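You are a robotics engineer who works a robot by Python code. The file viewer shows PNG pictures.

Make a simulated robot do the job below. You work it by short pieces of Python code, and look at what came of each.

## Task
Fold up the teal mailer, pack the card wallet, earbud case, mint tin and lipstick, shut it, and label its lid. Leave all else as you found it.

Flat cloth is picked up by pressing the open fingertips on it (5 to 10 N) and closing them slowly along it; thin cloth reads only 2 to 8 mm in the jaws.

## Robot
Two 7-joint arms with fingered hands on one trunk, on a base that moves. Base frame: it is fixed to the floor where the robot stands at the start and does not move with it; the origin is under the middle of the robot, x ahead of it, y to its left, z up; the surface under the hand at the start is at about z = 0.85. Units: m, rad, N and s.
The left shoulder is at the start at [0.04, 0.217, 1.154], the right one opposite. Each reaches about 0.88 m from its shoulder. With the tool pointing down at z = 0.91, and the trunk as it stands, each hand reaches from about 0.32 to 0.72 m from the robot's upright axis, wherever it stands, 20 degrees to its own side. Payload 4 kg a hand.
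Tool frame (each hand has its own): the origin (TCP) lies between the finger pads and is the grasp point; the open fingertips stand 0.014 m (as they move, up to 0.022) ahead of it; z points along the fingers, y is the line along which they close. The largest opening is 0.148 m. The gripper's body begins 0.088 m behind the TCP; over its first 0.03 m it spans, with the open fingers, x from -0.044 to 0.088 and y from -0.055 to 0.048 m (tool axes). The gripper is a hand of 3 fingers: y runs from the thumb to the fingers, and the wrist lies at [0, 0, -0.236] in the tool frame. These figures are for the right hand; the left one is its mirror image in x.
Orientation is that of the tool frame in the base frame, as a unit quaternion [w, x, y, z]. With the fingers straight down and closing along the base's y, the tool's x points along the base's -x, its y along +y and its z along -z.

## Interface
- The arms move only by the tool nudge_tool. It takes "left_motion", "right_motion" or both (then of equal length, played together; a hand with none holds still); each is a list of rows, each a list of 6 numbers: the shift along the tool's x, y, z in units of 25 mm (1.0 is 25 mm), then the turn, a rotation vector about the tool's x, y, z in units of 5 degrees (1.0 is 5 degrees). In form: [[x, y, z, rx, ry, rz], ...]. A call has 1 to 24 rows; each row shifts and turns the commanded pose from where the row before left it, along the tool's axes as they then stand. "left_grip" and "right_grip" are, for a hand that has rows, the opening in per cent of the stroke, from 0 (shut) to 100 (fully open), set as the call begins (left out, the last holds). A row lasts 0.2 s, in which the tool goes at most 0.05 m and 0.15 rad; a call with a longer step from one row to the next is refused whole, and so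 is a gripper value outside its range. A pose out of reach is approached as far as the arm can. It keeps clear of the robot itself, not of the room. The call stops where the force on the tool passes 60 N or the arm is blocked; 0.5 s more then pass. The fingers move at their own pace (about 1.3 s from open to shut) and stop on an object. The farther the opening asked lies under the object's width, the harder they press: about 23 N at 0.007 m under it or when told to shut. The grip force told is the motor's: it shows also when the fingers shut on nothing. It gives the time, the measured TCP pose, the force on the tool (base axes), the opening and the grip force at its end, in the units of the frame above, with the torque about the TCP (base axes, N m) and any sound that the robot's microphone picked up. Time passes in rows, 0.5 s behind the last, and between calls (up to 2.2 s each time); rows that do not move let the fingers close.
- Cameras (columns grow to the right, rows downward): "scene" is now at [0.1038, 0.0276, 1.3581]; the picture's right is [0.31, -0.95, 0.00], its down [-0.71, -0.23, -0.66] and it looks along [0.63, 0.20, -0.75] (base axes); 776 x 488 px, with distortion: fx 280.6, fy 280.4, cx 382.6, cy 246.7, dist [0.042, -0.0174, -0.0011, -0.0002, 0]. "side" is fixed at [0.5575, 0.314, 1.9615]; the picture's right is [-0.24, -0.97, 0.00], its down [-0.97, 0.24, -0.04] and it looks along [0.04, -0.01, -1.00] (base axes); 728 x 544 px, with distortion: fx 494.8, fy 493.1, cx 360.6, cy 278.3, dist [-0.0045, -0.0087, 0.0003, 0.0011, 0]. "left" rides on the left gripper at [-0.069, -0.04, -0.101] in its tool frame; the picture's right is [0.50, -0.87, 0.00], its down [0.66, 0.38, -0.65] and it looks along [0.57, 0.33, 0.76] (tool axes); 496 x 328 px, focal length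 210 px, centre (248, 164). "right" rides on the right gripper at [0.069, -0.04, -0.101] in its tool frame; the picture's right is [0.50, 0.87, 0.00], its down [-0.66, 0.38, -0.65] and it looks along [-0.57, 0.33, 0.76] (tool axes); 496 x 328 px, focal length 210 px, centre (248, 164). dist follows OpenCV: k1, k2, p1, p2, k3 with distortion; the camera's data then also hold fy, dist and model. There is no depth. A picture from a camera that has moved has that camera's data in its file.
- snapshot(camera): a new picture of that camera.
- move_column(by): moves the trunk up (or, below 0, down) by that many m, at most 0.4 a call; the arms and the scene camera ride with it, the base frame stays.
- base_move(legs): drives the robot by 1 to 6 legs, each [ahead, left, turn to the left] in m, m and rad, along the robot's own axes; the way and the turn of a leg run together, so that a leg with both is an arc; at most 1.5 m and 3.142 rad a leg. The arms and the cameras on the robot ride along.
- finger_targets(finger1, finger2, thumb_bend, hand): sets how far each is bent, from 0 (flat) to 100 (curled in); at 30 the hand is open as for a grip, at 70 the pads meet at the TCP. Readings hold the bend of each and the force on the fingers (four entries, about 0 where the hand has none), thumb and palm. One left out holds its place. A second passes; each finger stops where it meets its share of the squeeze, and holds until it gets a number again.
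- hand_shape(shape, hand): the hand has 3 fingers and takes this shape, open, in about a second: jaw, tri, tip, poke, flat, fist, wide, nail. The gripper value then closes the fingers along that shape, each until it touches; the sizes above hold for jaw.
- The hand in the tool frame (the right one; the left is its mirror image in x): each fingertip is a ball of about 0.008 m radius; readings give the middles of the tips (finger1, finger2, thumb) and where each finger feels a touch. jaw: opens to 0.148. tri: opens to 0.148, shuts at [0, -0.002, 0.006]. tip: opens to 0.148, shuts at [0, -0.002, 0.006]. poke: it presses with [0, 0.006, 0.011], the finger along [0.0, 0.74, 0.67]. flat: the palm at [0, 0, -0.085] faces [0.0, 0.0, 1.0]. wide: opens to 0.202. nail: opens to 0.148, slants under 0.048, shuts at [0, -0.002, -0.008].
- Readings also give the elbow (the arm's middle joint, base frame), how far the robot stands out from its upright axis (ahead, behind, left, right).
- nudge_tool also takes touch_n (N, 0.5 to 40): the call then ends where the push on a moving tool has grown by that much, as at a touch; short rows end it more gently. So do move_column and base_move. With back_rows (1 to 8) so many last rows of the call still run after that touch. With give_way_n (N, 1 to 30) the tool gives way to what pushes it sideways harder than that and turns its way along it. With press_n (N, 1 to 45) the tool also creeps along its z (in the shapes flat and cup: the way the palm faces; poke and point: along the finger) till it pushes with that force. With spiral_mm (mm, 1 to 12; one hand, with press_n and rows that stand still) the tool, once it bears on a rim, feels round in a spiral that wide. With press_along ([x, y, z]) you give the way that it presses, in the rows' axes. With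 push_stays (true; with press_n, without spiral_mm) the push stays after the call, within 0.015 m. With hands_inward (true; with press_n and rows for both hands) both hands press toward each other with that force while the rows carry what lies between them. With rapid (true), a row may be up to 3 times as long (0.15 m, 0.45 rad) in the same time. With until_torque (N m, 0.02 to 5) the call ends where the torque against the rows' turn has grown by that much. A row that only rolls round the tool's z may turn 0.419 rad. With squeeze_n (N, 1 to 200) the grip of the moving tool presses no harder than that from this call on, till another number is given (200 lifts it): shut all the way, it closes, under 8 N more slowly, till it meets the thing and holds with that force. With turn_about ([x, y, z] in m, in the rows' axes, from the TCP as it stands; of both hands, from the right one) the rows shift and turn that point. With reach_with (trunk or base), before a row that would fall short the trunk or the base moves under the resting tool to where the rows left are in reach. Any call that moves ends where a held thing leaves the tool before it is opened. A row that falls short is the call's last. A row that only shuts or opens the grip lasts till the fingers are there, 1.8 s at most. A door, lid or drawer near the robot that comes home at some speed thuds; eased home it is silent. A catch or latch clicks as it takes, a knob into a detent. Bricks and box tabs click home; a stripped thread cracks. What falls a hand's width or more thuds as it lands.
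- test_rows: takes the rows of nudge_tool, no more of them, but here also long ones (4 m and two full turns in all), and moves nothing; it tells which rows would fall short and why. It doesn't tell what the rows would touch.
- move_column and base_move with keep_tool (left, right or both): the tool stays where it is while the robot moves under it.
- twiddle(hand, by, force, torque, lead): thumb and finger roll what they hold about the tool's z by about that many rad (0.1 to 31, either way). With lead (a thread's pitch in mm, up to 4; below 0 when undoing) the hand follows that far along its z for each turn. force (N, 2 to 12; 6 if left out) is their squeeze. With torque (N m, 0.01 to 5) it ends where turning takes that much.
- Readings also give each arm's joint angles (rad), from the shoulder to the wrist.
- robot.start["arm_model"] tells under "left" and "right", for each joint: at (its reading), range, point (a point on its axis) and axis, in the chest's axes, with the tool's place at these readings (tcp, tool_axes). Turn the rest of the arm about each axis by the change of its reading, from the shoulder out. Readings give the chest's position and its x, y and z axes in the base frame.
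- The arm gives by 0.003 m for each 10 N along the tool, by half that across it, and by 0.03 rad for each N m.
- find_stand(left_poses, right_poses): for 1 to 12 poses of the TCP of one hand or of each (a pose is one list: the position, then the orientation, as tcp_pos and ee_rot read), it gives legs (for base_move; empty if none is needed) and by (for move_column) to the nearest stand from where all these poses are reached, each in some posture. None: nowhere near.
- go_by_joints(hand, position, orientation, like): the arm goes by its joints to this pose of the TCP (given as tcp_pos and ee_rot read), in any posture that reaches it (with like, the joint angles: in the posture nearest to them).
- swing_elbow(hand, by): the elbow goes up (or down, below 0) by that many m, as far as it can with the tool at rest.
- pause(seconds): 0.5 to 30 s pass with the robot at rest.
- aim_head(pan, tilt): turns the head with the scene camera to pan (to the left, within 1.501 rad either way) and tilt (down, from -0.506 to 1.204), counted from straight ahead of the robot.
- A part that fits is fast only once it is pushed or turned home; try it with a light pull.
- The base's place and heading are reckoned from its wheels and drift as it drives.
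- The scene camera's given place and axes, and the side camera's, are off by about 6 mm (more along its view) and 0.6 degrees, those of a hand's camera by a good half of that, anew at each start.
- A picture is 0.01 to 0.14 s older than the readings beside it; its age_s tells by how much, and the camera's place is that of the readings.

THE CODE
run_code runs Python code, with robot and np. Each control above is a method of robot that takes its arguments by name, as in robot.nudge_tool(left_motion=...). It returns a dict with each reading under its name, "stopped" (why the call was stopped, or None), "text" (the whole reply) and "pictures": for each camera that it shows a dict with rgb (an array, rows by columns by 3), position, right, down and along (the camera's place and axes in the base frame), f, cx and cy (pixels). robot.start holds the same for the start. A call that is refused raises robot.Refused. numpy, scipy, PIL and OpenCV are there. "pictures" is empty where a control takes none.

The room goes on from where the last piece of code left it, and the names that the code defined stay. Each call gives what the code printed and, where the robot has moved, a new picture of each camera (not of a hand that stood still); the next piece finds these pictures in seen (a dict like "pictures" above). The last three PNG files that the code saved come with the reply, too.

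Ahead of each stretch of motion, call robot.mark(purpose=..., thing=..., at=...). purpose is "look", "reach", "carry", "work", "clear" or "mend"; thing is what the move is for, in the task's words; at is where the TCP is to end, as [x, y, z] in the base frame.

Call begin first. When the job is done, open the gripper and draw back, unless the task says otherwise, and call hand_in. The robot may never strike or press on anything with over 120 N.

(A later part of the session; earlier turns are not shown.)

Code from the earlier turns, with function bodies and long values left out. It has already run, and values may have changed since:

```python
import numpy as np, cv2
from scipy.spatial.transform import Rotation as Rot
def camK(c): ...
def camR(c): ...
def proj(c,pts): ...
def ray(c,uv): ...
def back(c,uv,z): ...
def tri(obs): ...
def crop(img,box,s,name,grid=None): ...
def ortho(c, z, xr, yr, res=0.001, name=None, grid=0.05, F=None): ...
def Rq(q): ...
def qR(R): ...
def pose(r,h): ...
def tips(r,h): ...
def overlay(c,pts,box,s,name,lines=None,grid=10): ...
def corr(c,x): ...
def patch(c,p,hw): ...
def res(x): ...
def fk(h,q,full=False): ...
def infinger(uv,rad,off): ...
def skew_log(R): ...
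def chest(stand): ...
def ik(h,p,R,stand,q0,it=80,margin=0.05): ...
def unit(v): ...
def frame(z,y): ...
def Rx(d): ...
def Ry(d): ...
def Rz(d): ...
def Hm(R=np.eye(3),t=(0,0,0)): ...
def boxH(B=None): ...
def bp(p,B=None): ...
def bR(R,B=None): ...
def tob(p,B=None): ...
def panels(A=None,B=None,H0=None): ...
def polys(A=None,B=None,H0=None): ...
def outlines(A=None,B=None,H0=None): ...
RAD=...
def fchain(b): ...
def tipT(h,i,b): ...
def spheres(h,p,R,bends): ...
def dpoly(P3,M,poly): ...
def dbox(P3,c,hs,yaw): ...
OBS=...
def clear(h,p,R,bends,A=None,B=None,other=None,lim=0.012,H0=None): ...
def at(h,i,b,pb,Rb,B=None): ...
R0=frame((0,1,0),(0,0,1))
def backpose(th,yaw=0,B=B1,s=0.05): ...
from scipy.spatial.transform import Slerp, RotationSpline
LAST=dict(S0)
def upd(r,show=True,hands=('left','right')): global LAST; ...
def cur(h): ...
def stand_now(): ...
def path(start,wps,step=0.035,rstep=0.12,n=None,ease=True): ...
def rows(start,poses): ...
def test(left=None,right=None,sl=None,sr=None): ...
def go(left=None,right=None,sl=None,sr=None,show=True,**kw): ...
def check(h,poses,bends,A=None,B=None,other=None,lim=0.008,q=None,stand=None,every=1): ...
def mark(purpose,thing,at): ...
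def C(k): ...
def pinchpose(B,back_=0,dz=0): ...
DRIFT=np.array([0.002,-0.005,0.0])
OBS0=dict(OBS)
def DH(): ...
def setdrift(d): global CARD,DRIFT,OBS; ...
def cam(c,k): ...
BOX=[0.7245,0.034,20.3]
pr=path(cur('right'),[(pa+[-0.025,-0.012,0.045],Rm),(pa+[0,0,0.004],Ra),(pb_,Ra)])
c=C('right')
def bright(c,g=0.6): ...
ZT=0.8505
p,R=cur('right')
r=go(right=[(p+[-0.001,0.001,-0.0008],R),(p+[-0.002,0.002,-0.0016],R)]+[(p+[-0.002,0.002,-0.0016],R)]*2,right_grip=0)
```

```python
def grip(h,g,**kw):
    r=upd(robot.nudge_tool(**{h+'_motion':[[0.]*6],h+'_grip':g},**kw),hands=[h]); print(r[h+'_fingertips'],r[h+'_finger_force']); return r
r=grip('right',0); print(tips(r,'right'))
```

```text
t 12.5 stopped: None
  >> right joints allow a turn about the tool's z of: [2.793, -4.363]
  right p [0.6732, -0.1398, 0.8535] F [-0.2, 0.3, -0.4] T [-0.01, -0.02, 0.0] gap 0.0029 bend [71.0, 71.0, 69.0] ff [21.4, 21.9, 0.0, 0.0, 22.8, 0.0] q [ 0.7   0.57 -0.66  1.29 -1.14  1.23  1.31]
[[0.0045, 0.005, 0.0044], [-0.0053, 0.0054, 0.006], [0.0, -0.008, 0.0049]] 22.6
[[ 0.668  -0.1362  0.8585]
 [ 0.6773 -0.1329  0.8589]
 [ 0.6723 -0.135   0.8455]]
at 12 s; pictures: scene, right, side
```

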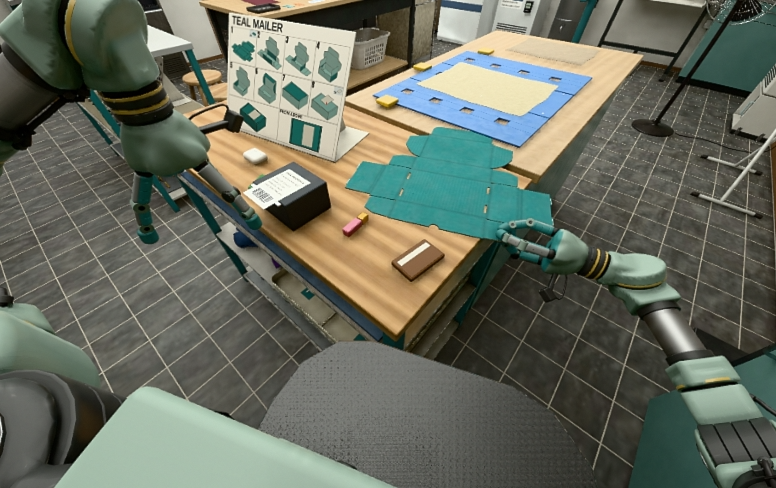

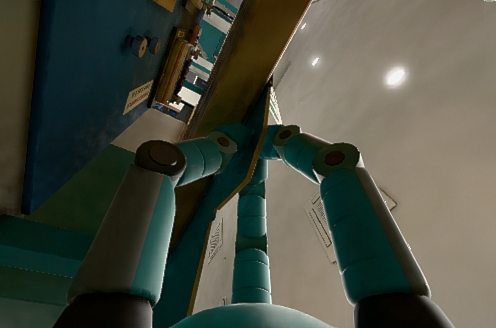

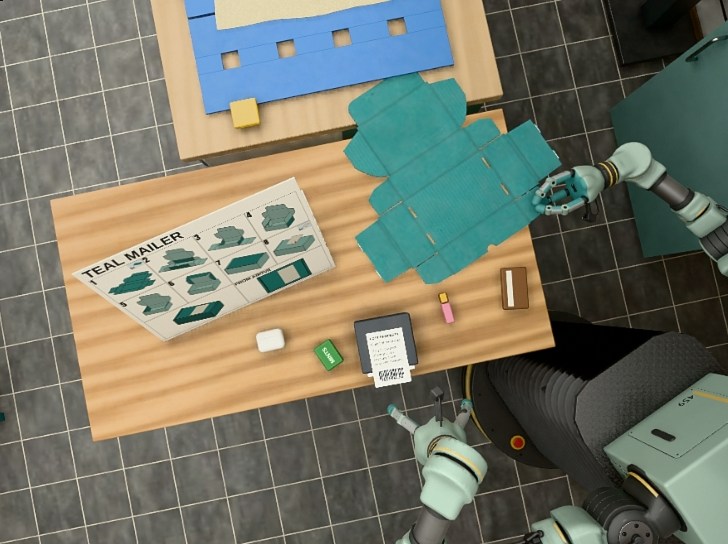

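```python
cr=C('right'); p,R=cur('right')
for uv in [(335,158),(288,134)]: print(infinger(uv,(0.866,0.5,0),0.0095))
for uv in [(160,155),(227,144)]: print(infinger(uv,(0,-1,0),0.0095))
KF={0:[(.037,-.04),(.037,-.007),(.037,.015)],30:[(.067,-.048),(.078,-.018),(.082,.006)],50:[(.064,-.0477),(.059,-.014),(.045,.006)],70:[(.045,-.041),(.030,-.010),(.008,.006)]}
KT={0:KF[0],30:[(.065,-.047),(.0766,-.0163),(.082,.006)],50:[(.0634,-.0475),(.050,-.017),(.0444,.006)],70:[(.043,-.041),(.02,-.015),(.008,.006)]}
def fchain(b,i=0):
    K=KT if i==2 else KF; ks=sorted(K); V=np.array([K[k] for k in ks])
    return np.r_[.037,[np.interp(b,ks,V[:,j,0]) for j in range(3)]],np.r_[-.095,[np.interp(b,ks,V[:,j,1]) for j in range(3)]]
def tipT(h,i,b):
    r,z=fchain(b,i); return RAD[h][i]*r[-1]+np.array([0,0,z[-1]])
def spheres(h,p,R,bends):
    S=[];N=[]
    for i,b in enumerate(bends):
        r,z=fchain(b,i); Cn=np.outer(r,RAD[h][i])+np.outer(z,[0,0,1])
        for k in range(3):
            for t in np.linspace(0,1,(8,5,4)[k])[:-1]: S.append(np.r_[Cn[k]+t*(Cn[k+1]-Cn[k]),(.0105,.0095,.0088)[k]]); N.append('f%d'%i)
        S.append(np.r_[Cn[3],.008]); N.append('t%d'%i)
    for z in (-.102,-.122):
        for a in range(0,360,30): S.append([.033*np.cos(np.radians(a)),.033*np.sin(np.radians(a)),z,.016]); N.append('palm')
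    S.append([0,0,-.102,.016]); N.append('palm')
    for z,r in ((-.15,.036),(-.18,.04),(-.21,.05),(-.236,.055)): S.append([0,0,z,r]); N.append('wrist')
    sx=1 if h=='right' else -1
    S.append([sx*.073,-.042,-.106,.017]); N.append('cam'); S.append([sx*.052,-.03,-.115,.012]); N.append('cam')
    S=np.array(S); S[:,:3]=p+S[:,:3]@R.T
    return S,np.array(N)
TH=0.0016
OBS0['table']=((0.629,0.414,ZT-0.017),(0.277,0.515,0.017),-2.3); setdrift(DRIFT)
B1=[0.695,-0.035,-2.3]
G=np.linalg.inv(boxH(BOX))@Hm(R,p)
def carried(B):
    H=boxH(B)@G; return H[:3,3],H[:3,:3]
us=np.linspace(0,1,13)[1:]; us=us*us*(3-2*us)
Bs=[[BOX[0]+(B1[0]-BOX[0])*u**0.7,BOX[1]+(B1[1]-BOX[1])*u,BOX[2]+(B1[2]-BOX[2])*u] for u in us]
for B in Bs[::2]:
    pts=np.vstack([np.linspace(a,b,20) for L in outlines(B=B) for a,b in zip(L[:-1],L[1:])])
    print(np.round(B,3),[round(dbox(pts,*OBS[k]).min(),3) for k in('wallet','lipstick','printer')])
pr=[carried(B) for B in Bs]
def holder(X,Y,tx,ty,dz=0,B=None):
    z=unit([np.tan(np.radians(tx)),-np.tan(np.radians(ty)),-1]); R=bR(frame(z,(-1,0,-0.01)),B)
    low=min((R@tipT('left',i,70))[2] for i in range(3))
    return bp([X,Y,TH+.008-low+dz],B)-(R@np.array([0,0.004,0.006]))*[1,1,0],R
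ph,Rh=holder(0.05,0.035,38,15,B=B1)
for th in (90,105,120,130): print(th,clear('left',ph,Rh,[70]*3,dict(front=th),B1))
pl0,Rl0=cur('left')
Rm=Slerp([0,1],Rot.from_matrix([Rl0,Rh]))(0.45).as_matrix()
pl=path(cur('left'),[(np.array([0.48,0.10,1.0]),Rm),(ph+[-0.05,0.005,0.06],Rh),(ph+[0,0,0.018],Rh)],step=0.04)
print(len(pl)); q=check('left',pl,[40]*3,B=B1)
_=test(left=pl,right=pr+[pr[-1]]*(len(pl)-len(pr)))
```

```text
[ 0.041  -0.0445]
[ 0.0272 -0.0183]
[ 0.0418 -0.0432]
[ 0.0171 -0.0193]
[ 0.723  0.033 19.855] [np.float64(0.045), np.float64(0.022), np.float64(0.068)]
[ 0.716  0.023 16.769] [np.float64(0.037), np.float64(0.021), np.float64(0.074)]
[ 0.71   0.008 11.799] [np.float64(0.027), np.float64(0.024), np.float64(0.079)]
[ 0.703 -0.009  6.201] [np.float64(0.019), np.float64(0.03), np.float64(0.087)]
[ 0.698 -0.024  1.231] [np.float64(0.014), np.float64(0.036), np.float64(0.097)]
[ 0.695 -0.034 -1.855] [np.float64(0.012), np.float64(0.041), np.float64(0.104)]
90 {'f0-base': 0, 't0-base': 0, 'f0-table': 1, 't0-table': 2, 't1-base': 4, 't1-table': 5, 'f1-base': 6, 'f1-table': 8, 't2-base': 9, 't2-table': 10, 't2-back': 11, 't0-back': 12}
105 {'f0-base': 0, 't0-base': 0, 'f0-table': 1, 't0-table': 2, 'palm-front': 3, 't1-base': 4, 't1-table': 5, 'f1-base': 6, 'f1-table': 8, 't2-base': 9, 't2-table': 10, 't2-back': 11, 't0-back': 12}
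120 {'f0-base': 0, 't0-base': 0, 'f0-table': 1, 'palm-front': 2, 't0-table': 2, 't1-base': 4, 't1-table': 5, 'f1-base': 6, 'f1-table': 8, 't2-base': 9, 'f0-front': 9, 't2-table': 10, 't2-back': 11, 't0-back': 12}
130 {'f0-base': 0, 't0-base': 0, 'f0-table': 1, 't0-table': 2, 't1-base': 4, 'f0-front': 4, 't1-table': 5, 'f1-base': 6, 'f1-table': 8, 't2-base': 9, 'palm-front': 10, 't2-table': 10, 't2-back': 11, 't0-back': 12}
17
15 [0.734 0.    0.899] ik 0.000  {'t0-base': 1, 't0-table': 3, 'f0-base': 5, 'f0-table': 7}
16 [ 0.746 -0.     0.887] ik 0.000 [ 1.11  0.19 -0.7   1.33 -2.81  1.69 -0.1 ] {'t0-table': -9, 'f0-base': -7, 't0-base': -7, 'f0-table': -5}
every row is in reach
left fingertips at the last pose, as now bent (base frame): [[0.719, 0.06, 0.842], [0.713, -0.078, 0.878], [0.815, 0.006, 0.932]]
right fingertips at the last pose, as now bent (base frame): [[0.575, -0.172, 0.858], [0.585, -0.173, 0.858], [0.58, -0.172, 0.845]]
at 12 s; pictures: scene, side
```

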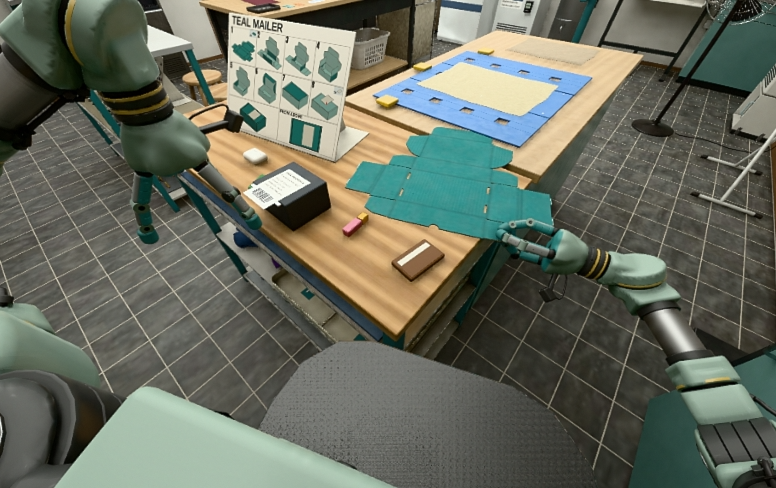

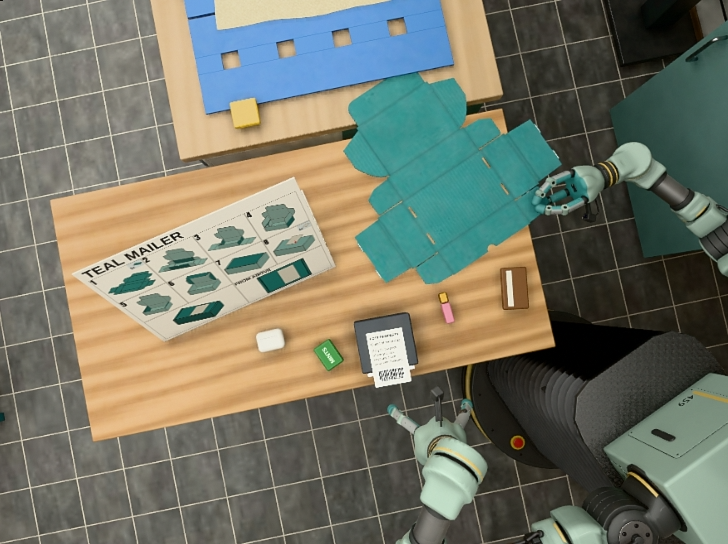

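```python
KF[70]=[(.042,-.043),(.028,-.016),(.007,.0055)]; KT[70]=[(.042,-.043),(.018,-.018),(.008,.0055)]
def holder(X,Y,tx,ty,dz=0,B=None,h='left'):
    z=unit([np.tan(np.radians(tx)),-np.tan(np.radians(ty)),-1]); R=bR(frame(z,(0,0,-1)),B)
    low=min((R@tipT(h,i,70))[2] for i in range(3))
    return bp([X,Y,TH+.008-low+dz],B)-(R@np.array([0,0.004,0.006]))*[1,1,0],R
ph,Rh=holder(0.055,0.035,30,15,B=B1)
for th in (90,105,120,130): print(th,{k:v for k,v in clear('left',ph,Rh,[70]*3,dict(front=th),B1).items() if 'table' not in k})
Rm=Slerp([0,1],Rot.from_matrix([Rl0,Rh]))(0.45).as_matrix()
pl=path(cur('left'),[(np.array([0.48,0.10,1.0]),Rm),(ph+[-0.05,0.005,0.075],Rh),(ph+[0,0,0.028],Rh)],step=0.04)
print(len(pl)); q=check('left',pl,[40]*3,B=B1)
t=test(left=pl,right=pr+[pr[-1]]*(len(pl)-len(pr)))
if 'every row' in t['text']:
    mark('carry','teal mailer',pr[-1][0])
    r=go(left=pl,right=pr,left_grip=0); print(r['left_elbow'])
```

```text
90 {'t0-base': 0, 't1-base': 0, 'f0-base': 3, 'f1-base': 3, 't0-back': 5, 't2-base': 6, 't2-back': 7, 't1-back': 9, 'f0-back': 10}
105 {'t0-base': 0, 't1-base': 0, 'f0-base': 3, 'f1-base': 3, 't0-back': 5, 't2-base': 6, 't2-back': 7, 't1-back': 9, 'f0-back': 10}
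120 {'t0-base': 0, 't1-base': 0, 'f0-base': 3, 'f1-base': 3, 't0-back': 5, 't2-base': 6, 't2-back': 7, 't1-back': 9, 'f0-back': 10}
130 {'t0-base': 0, 't1-base': 0, 'f0-base': 3, 'f1-base': 3, 't0-back': 5, 't2-base': 6, 't2-back': 7, 't1-back': 9, 'f0-back': 10, 'f1-front': 11}
17
16 [ 0.751 -0.002  0.895] ik 0.000 [ 1.21  0.12 -0.69  1.12 -2.81  1.82 -0.75] {}
every row is in reach
left fingertips at the last pose, as now bent (base frame): [[0.755, 0.073, 0.87], [0.69, -0.053, 0.87], [0.814, -0.038, 0.936]]
right fingertips at the last pose, as now bent (base frame): [[0.575, -0.172, 0.858], [0.585, -0.173, 0.858], [0.58, -0.172, 0.845]]
t 17.4 stopped: None
  >> left joints allow a turn about the tool's z of: [2.618, -3.665]
  >> right joints allow a turn about the tool's z of: [3.491, -5.061]
  left p [0.752, -0.0054, 0.8989] F [0.7, 0.5, -0.4] T [-0.01, -0.01, 0.01] gap 0.0056 bend [68.0, 68.0, 68.0] ff [0.0, 0.0, 0.0, 0.0, 0.1, 0.0] q [ 1.33  0.21 -0.97  1.13 -2.51  1.64 -0.56]
  right p [0.5791, -0.1774, 0.8535] F [-1.4, 0.0, 0.9] T [-0.06, 0.0, 0.05] gap 0.0027 bend [71.0, 71.0, 69.0] ff [0.0, 0.0, 0.0, 0.0, 21.9, 0.0] q [ 0.29  0.83 -0.66  2.07 -1.39  0.27  2.09]
   left miss mm [ 0.5 -3.1  4.3] deg [ 0.6 -0.  -0.2]
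   right miss mm [-1.7 -1.7  0. ] deg [ 0.1 -0.1  0.1]
[0.3818, 0.1301, 1.0142]
at 17 s; pictures: scene, right, left, side
```

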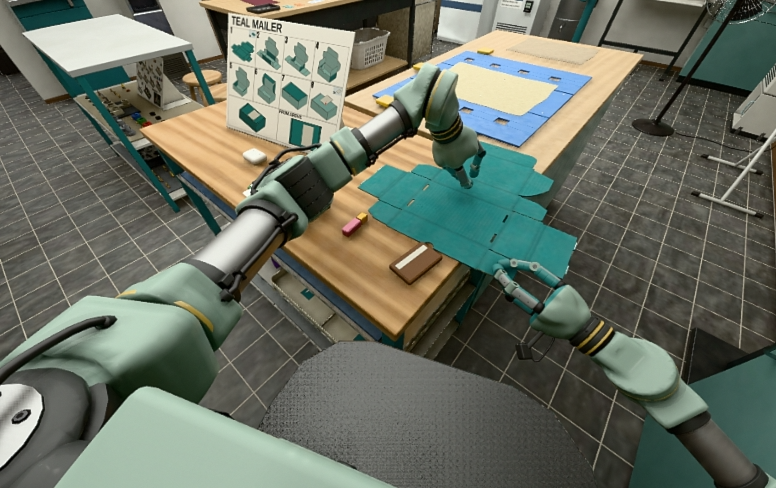

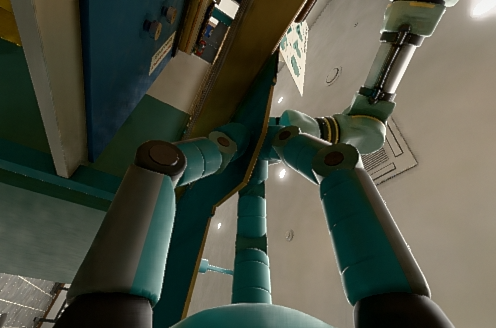

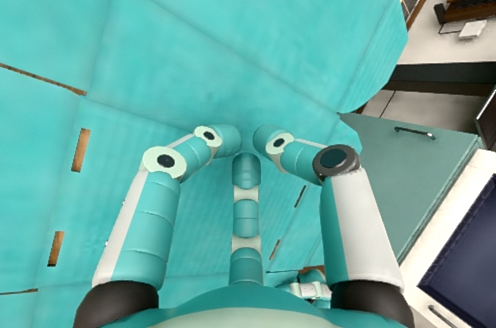

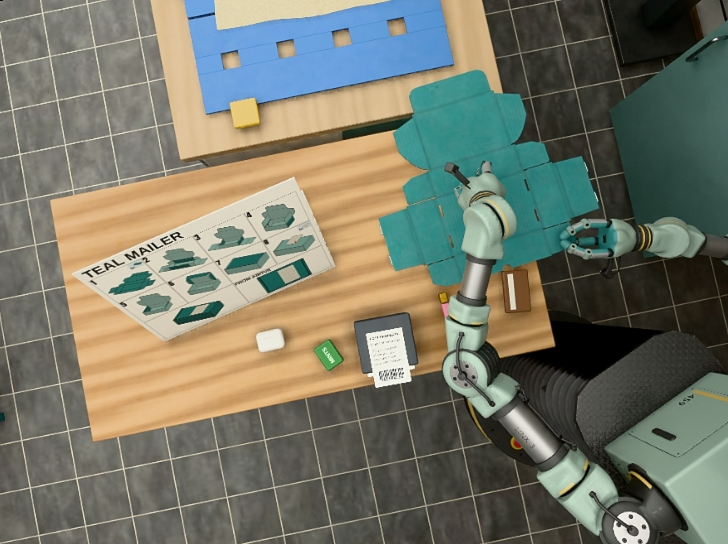

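```python
ortho(C('side'),ZT+.001,(0.42,1.06),(-0.32,0.28),res=0.0005,name='a.png',grid=0.05)
overlay(C('side'),None,(370,55,620,320),4.5,'b.png',outlines(B=B1),grid=20)
overlay(C('left'),None,(0,0,496,328),2.8,'c.png',[np.vstack([np.linspace(a,b,5) for a,b in zip(L[:-1],L[1:])]) for n,L in zip(polys(B=B1),outlines(B=B1)) if n in('base','back','oR','iR','lid','dR','eBR')],grid=20)
```

```text
at 17 s; pictures: a.png, b.png, c.png
```

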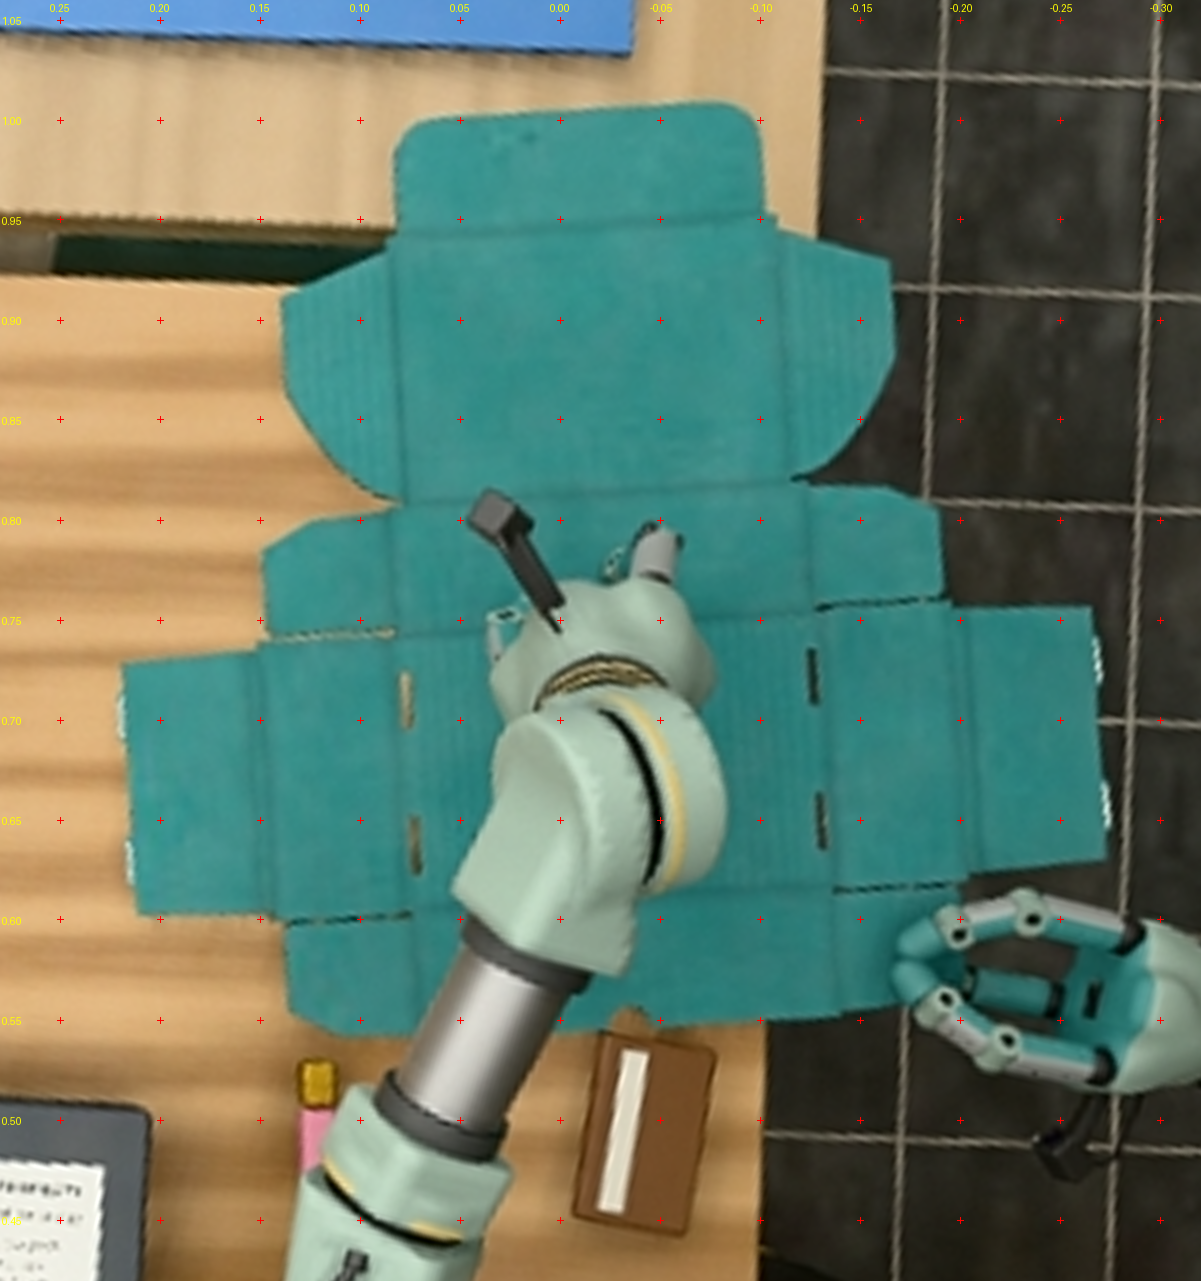

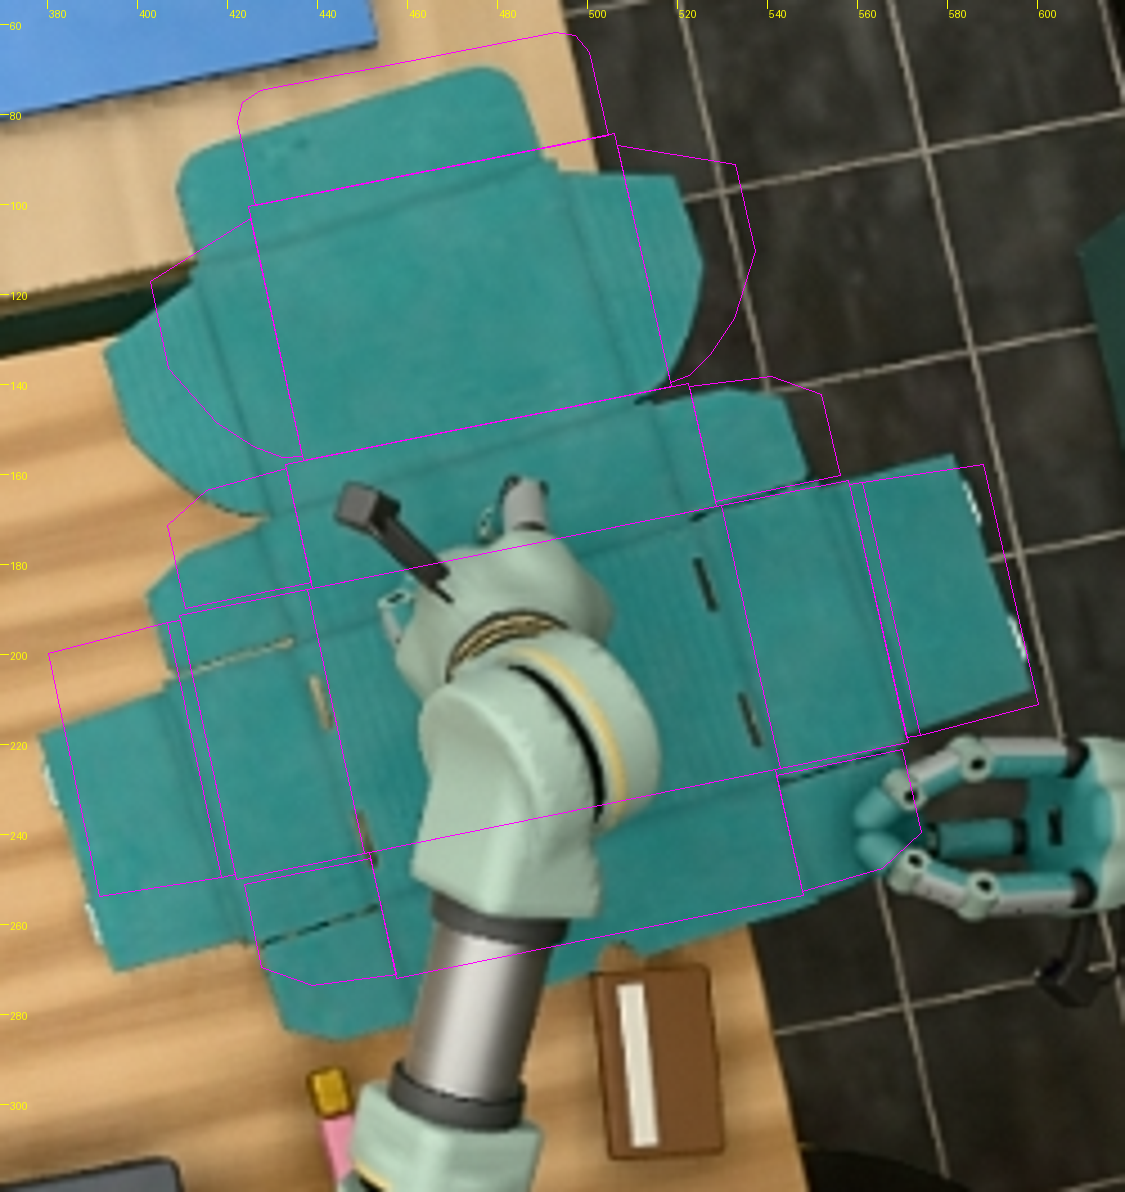

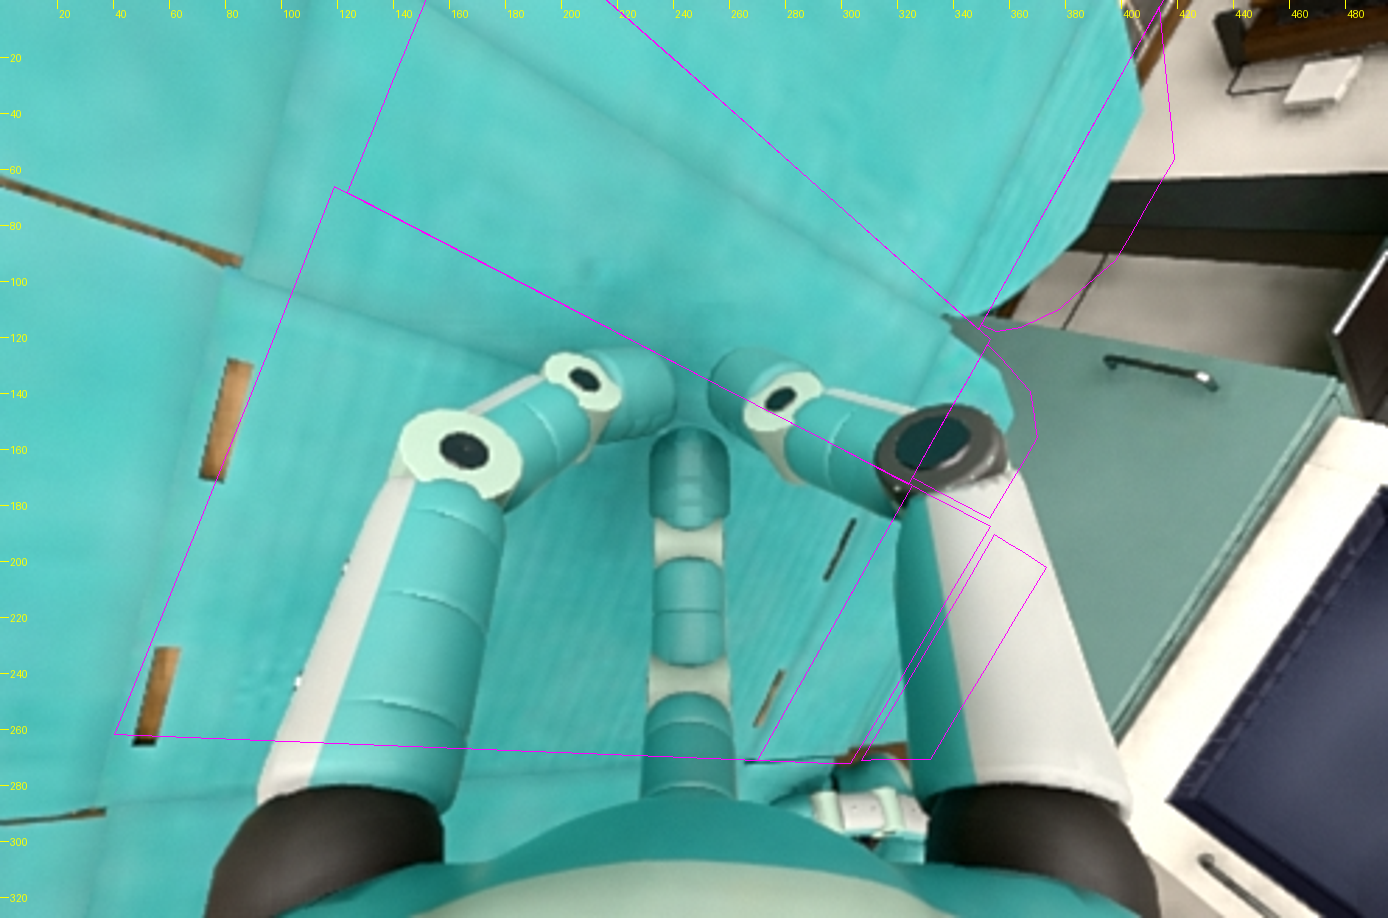

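```python
BOX=[0.680,-0.0265,3.6]
ph,_=holder(0.052,0.035,30,15,B=BOX)
p,R=cur('left')
mark('reach','teal mailer',ph)
pl=path(cur('left'),[(ph+[0,0,0.008],R),(ph+[0,0,-0.006],R)],step=0.006,ease=False)
r=go(left=pl,touch_n=2.5)
print(tips(r,'left'))
```

```text
t 20.1 stopped: stopped in row 9 (left hand): the force on the tool changed by as much as was asked; the commanded pose now lies on the row's line, as far along as the tool got
  >> left joints allow a turn about the tool's z of: [2.618, -3.665]
  >> stopped in row 9 (left hand): the force on the tool changed by as much as was asked; the commanded pose now lies on the row's line, as far along as the tool got
  left p [0.7275, 0.0121, 0.8685] F [0.1, 0.6, 1.3] T [0.0, 0.01, 0.02] gap 0.0 bend [71.0, 71.0, 70.0] ff [0.1, 0.0, 0.0, 0.0, 0.0, 0.1] q [ 1.25  0.3  -0.98  1.26 -2.51  1.62 -0.52]
   left miss mm [-2.3  0.5  7.9] deg [-0.2  0.1  0.1]
[[0.7307 0.0157 0.8623]
 [0.7263 0.0068 0.8621]
 [0.7346 0.0087 0.8664]]
at 20 s; pictures: scene, left, side
```

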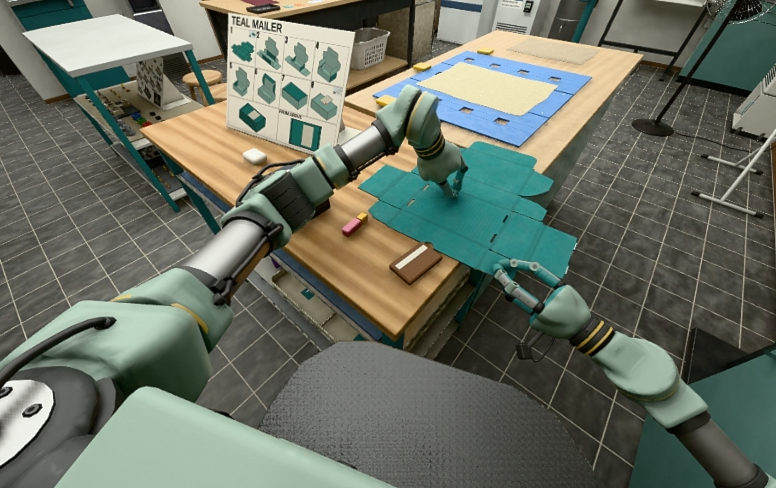

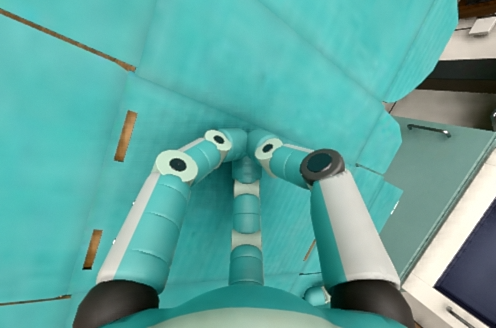

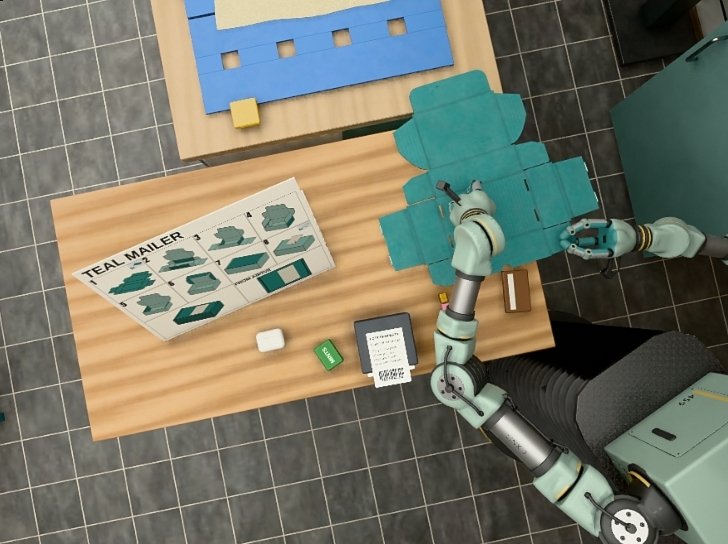

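```python
print(LAST['left_elbow'])
def down(h): return [float(x) for x in cur(h)[1].T@np.array([0,0,-1.])]
p,R=cur('left'); piv=tips(LAST,'right').mean(0); piv[2]=p[2]
pl=[(piv+Rz(-a)@(p-piv),R) for a in (0,0,1,2.5,4.2,5.8,6.8)]
mark('carry','teal mailer',pl[-1][0])
r=go(left=pl,press_n=4,press_along=down('left'))
print(tips(r,'left'))
```

```text
[0.3601, 0.1575, 0.9903]
t 22.0 stopped: None
  >> left joints allow a turn about the tool's z of: [2.618, -3.665]
  left p [0.7475, -0.0058, 0.8683] F [-1.4, 1.3, 4.5] T [0.01, 0.03, 0.01] gap 0.0 bend [71.0, 71.0, 70.0] ff [0.0, 0.0, 0.0, 0.1, 0.0, 0.0] q [ 1.28  0.22 -0.99  1.15 -2.51  1.58 -0.54]
   left miss mm [-0.8  0.8 -0.2] deg [ 0.1 -0.2 -0. ]
[[ 0.7507 -0.0022  0.8621]
 [ 0.7463 -0.0111  0.8619]
 [ 0.7546 -0.0092  0.8662]]
at 22 s; pictures: scene, left, side
```

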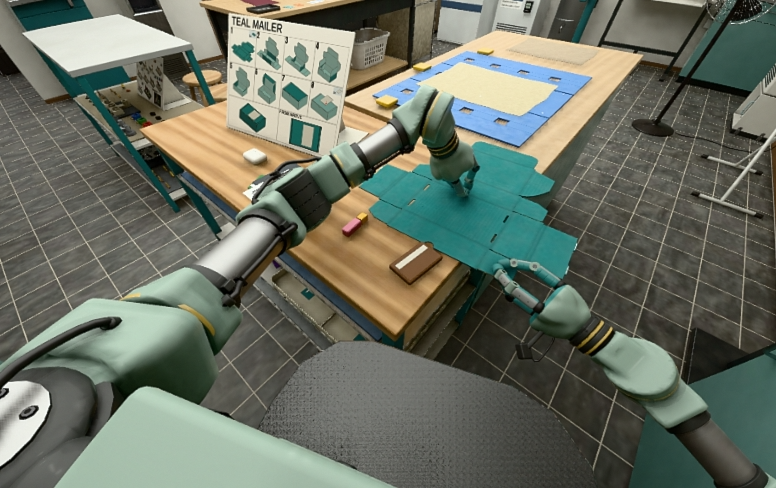

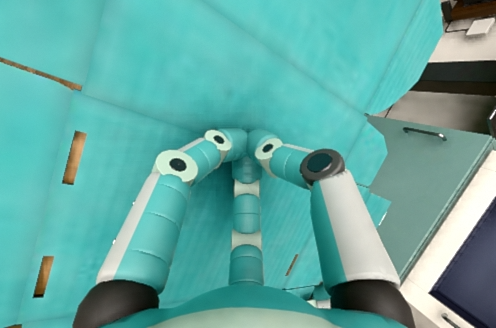

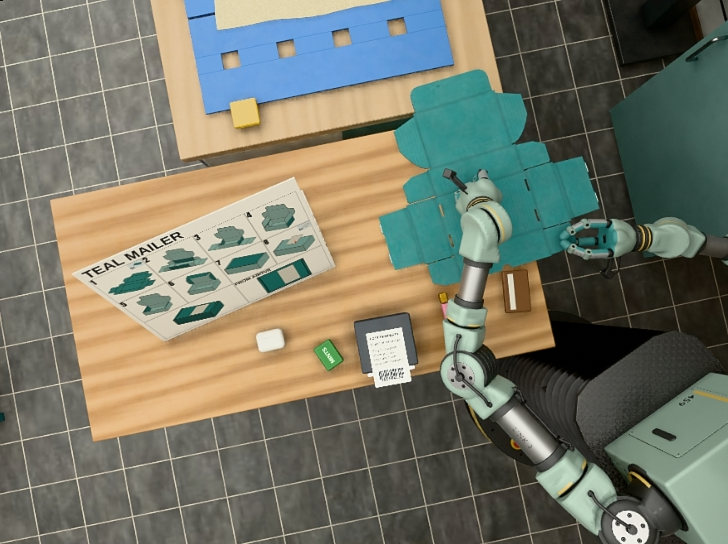

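```python
BOX=[0.6805,-0.0268,3.4]
OBS0['wallet']=((0.491,-0.037,ZT+0.006),(0.047,0.028,0.006),-10); setdrift(DRIFT)
overlay(C('side'),None,(370,55,620,320),4.5,'a.png',outlines(),grid=20)
for X,tx in ((0.03,25),(0.035,25),(0.04,25),(0.03,20)):
    ph,Rh=holder(X,0.03,tx,15)
    print(X,tx,[{k:v for k,v in clear('left',ph,Rh,[70]*3,dict(front=th),lim=0.02).items() if 'front' in k} for th in (100,110,120,130)],ik('left',ph,Rh,stand_now(),LAST['left_joint angles']))
Rf=cur('right')[1]
def frontpose(th,s=0.052,Y=-0.09,off=0.010):
    t=np.radians(th); pb=np.array([-.0685-s*np.cos(t)-off*np.sin(t),Y,.001+s*np.sin(t)-off*np.cos(t)])
    return bp(pb)-Rf@tipT('right',2,50),Rf
for th in (0,20,45,70,90,110,125):
    p,R=frontpose(th); print(th,np.round(p,3),clear('right',p,R,[50]*3,dict(front=th),other=('left',ph,Rh,[70]*3)),ik('right',p,R,stand_now(),LAST['right_joint angles'])[0])
```

```text
0.03 25 [{'palm-front': 15, 'f1-front': 16}, {'f1-front': 6, 'palm-front': 13}, {'f1-front': -1, 'palm-front': 16}, {'f1-front': -8}] (array([ 1.264 ,  0.3049, -1.0275,  1.308 , -2.5203,  1.6929, -0.4775]), np.float64(3.868274927731697e-05))
0.035 25 [{'palm-front': 18}, {'f1-front': 11, 'palm-front': 15}, {'f1-front': 3, 'palm-front': 17}, {'f1-front': -3}] (array([ 1.2696,  0.2926, -1.027 ,  1.2779, -2.5167,  1.6854, -0.4905]), np.float64(2.6639769755278687e-05))
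0.04 25 [{}, {'f1-front': 15, 'palm-front': 17}, {'f1-front': 7, 'palm-front': 18}, {'f1-front': 1}] (array([ 1.2753,  0.2801, -1.0263,  1.247 , -2.5129,  1.6777, -0.5037]), np.float64(1.8137114981097688e-05))
0.03 20 [{'f1-front': 20}, {'f1-front': 10}, {'f1-front': 1}, {'f1-front': -6}] (array([ 1.3198,  0.271 , -1.0716,  1.1892, -2.4463,  1.7343, -0.6559]), np.float64(2.758240325559379e-05))
0 [ 0.564 -0.13   0.886] {'t2-front': 1, 'f2-front': 2, 'f2-eFR': 4, 't2-eFR': 9, 't2-table': 12} [ 0.3604  0.7013 -0.6766  2.1464 -2.1235  0.3786  2.7597]
20 [ 0.564 -0.13   0.904] {'t2-front': 1, 'f2-front': 3, 'f2-eFR': 5, 't2-eFR': 9} [ 0.3702  0.6877 -0.6322  2.1845 -2.1874  0.4535  2.8127]
45 [ 0.572 -0.129  0.926] {'t2-front': 1, 'f2-front': 3, 'f2-eFR': 5, 't2-eFR': 9} [ 0.4327  0.7015 -0.6347  2.1957 -2.2179  0.4851  2.8875]
70 [ 0.589 -0.128  0.941] {'t2-front': 1, 'f2-front': 3, 'f2-eFR': 5, 't2-eFR': 9} [ 0.5267  0.7367 -0.6859  2.1644 -2.1879  0.4544  2.9417]
90 [ 0.606 -0.127  0.948] {'t2-front': 1, 'f2-front': 2, 'f2-eFR': 4, 't2-eFR': 9} [ 0.6125  0.7706 -0.7577  2.1133 -2.1166  0.3918  2.9517]
110 [ 0.625 -0.126  0.948] {'t2-front': 1, 'f2-front': 2, 'f2-eFR': 3, 't2-eFR': 9} [ 0.6968  0.7998 -0.8473  2.0468 -1.9887  0.3104  2.9029]
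125 [ 0.638 -0.125  0.944] {'t2-front': 1, 'f2-front': 1, 'f2-eFR': 1, 't2-eFR': 9} [ 0.7484  0.8125 -0.9117  1.9918 -1.8328  0.2528  2.7929]
at 22 s; pictures: a.png
```

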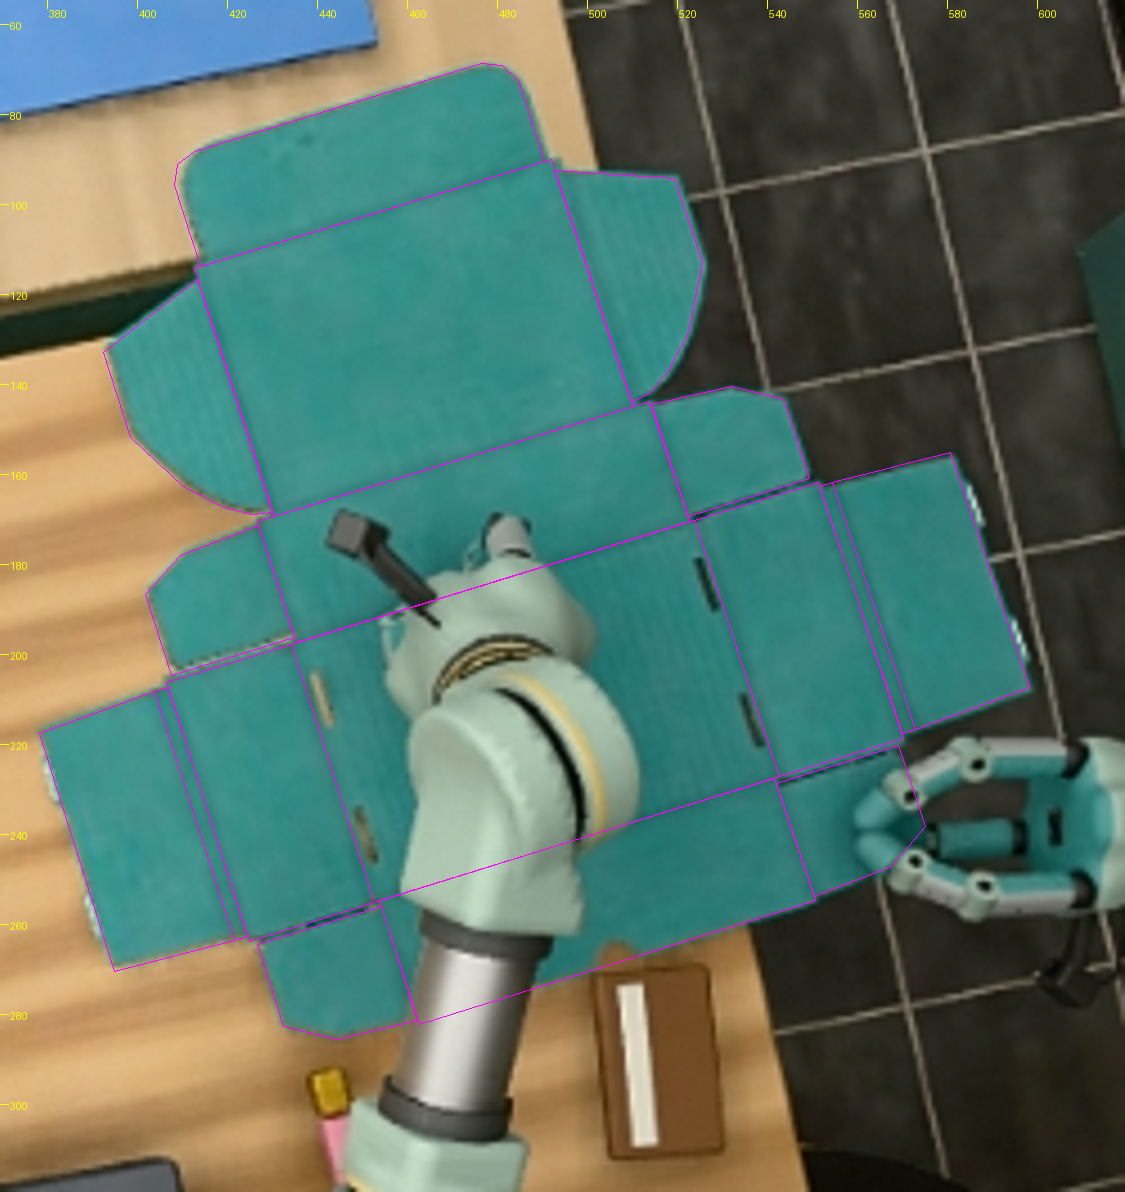

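```python
ZT=0.851
ph,Rh=holder(0.036,0.03,25,15,dz=0.0015)
p,R=cur('left')
pl=path(cur('left'),[((p+ph)/2+[0,0,0.005],Rh),(ph+[0,0,0.001],Rh)],n=4)
mark('reach','teal mailer',ph)
r=go(left=pl)
r=go(left=[cur('left')]*4,press_n=15,press_along=down('left'),push_stays=True)
Rf=bR(Rz(-7)@R0)
pf,_=frontpose(0,off=0.016)
mark('reach','front wall of the teal mailer',pf)
r=grip('right',50)
p,R=cur('right')
pr=path(cur('right'),[(pf+[0.002,-0.02,-0.012],Rf),(pf,Rf)],step=0.015)
check('right',pr,[50]*3)
arc=[frontpose(th) for th in (0,6,15,26,38,50,62,74,85,95,104,110,113)]
t=test(right=pr+arc)
```

```text
t 23.2 stopped: None
  >> left joints allow a turn about the tool's z of: [2.793, -3.665]
  left p [0.7169, 0.0026, 0.8702] F [-0.2, 0.6, 0.6] T [0.02, 0.01, 0.01] gap 0.0 bend [71.0, 71.0, 70.0] ff [0.0, 0.1, 0.0, 0.0, 0.1, 0.1] q [ 1.29  0.29 -1.03  1.27 -2.51  1.68 -0.49]
   left miss mm [ 1.6 -2.4  0.6] deg [-0.5 -0.1  0.1]
t 24.2 stopped: None
  >> left joints allow a turn about the tool's z of: [2.793, -3.665]
  left p [0.7163, 0.0038, 0.8678] F [-1.4, 0.4, 15.9] T [-0.02, -0.01, 0.01] gap 0.0 bend [71.0, 71.0, 70.0] ff [0.0, 0.0, 0.0, 0.0, 0.0, 0.1] q [ 1.28  0.29 -1.03  1.27 -2.5   1.67 -0.49]
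   left miss mm [-0.6  1.2 -2.4] deg [ 0.  -0.4 -0.1]
t 25.8 stopped: None
  >> right joints allow a turn about the tool's z of: [3.491, -5.061]
  right p [0.5797, -0.1769, 0.8555] F [-0.2, 0.4, -0.4] T [-0.01, 0.01, 0.02] gap 0.0739 bend [50.0, 50.0, 50.0] ff [0.1, 0.0, 0.0, 0.0, 0.1, 0.0] q [ 0.29  0.83 -0.66  2.07 -1.39  0.27  2.09]
[[0.0384, 0.0214, 0.0058], [-0.0386, 0.0229, 0.0061], [-0.0004, -0.0446, 0.0065]] 0.1
4 [ 0.565 -0.13   0.88 ] ik 0.000 [ 0.46  0.75 -0.75  2.02 -1.41  0.41  2.11] {'t2-front': 7}
every row is in reach
right fingertips at the last pose, as now bent (base frame): [[0.59, -0.117, 0.969], [0.667, -0.122, 0.969], [0.628, -0.12, 0.902]]
at 26 s; pictures: scene, right, left, side
```

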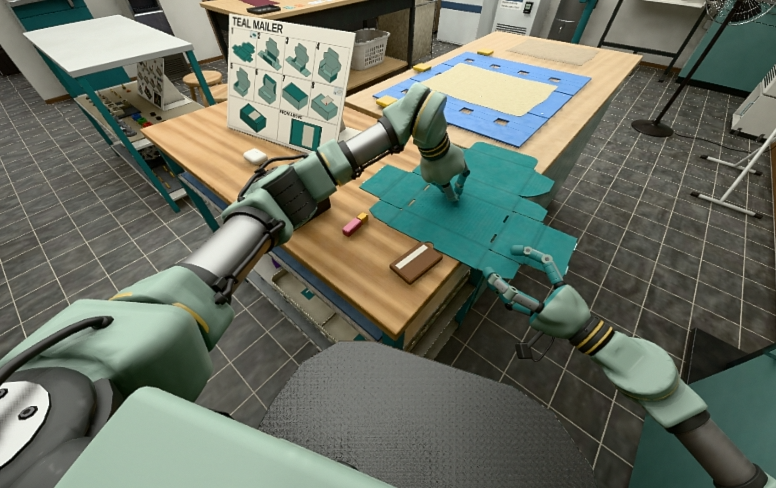

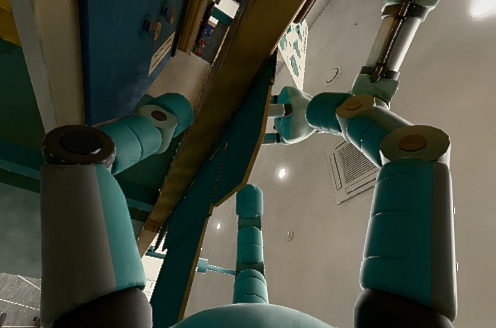

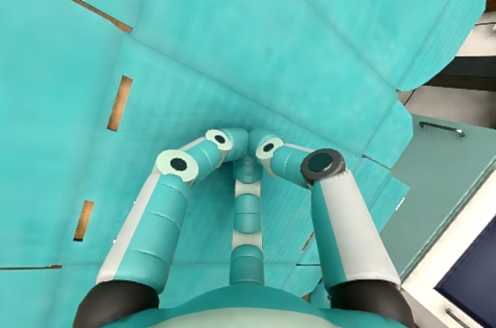

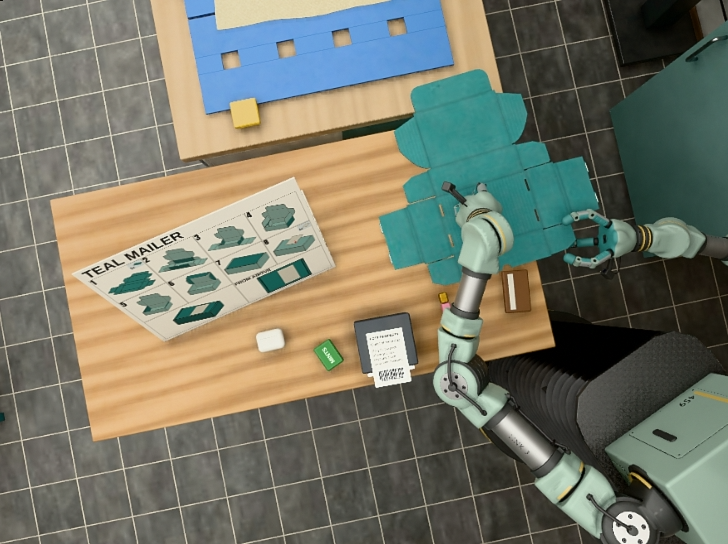

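```python
mark('work','front wall of the teal mailer',arc[-1][0])
r=go(right=pr+arc[:5]+[frontpose(47),frontpose(50)])
print(r['left_contact_force'],r['left_tcp_pos'])
```

```text
t 28.8 stopped: None
  >> right joints allow a turn about the tool's z of: [3.316, -5.236]
  right p [0.5741, -0.1295, 0.9289] F [-3.8, -1.1, -3.8] T [-0.03, 0.12, 0.02] gap 0.0731 bend [50.0, 50.0, 50.0] ff [0.0, 0.0, 0.0, 0.0, 4.6, 0.1] q [ 0.62  0.81 -0.81  2.08 -1.54  0.37  2.4 ]
   right miss mm [-2.  -0.4 -0.9] deg [-0.2  0.3 -0.1]
[2.5, 0.9, 17.3] [0.7178, 0.0043, 0.8719]
at 29 s; pictures: scene, right, left, side
```

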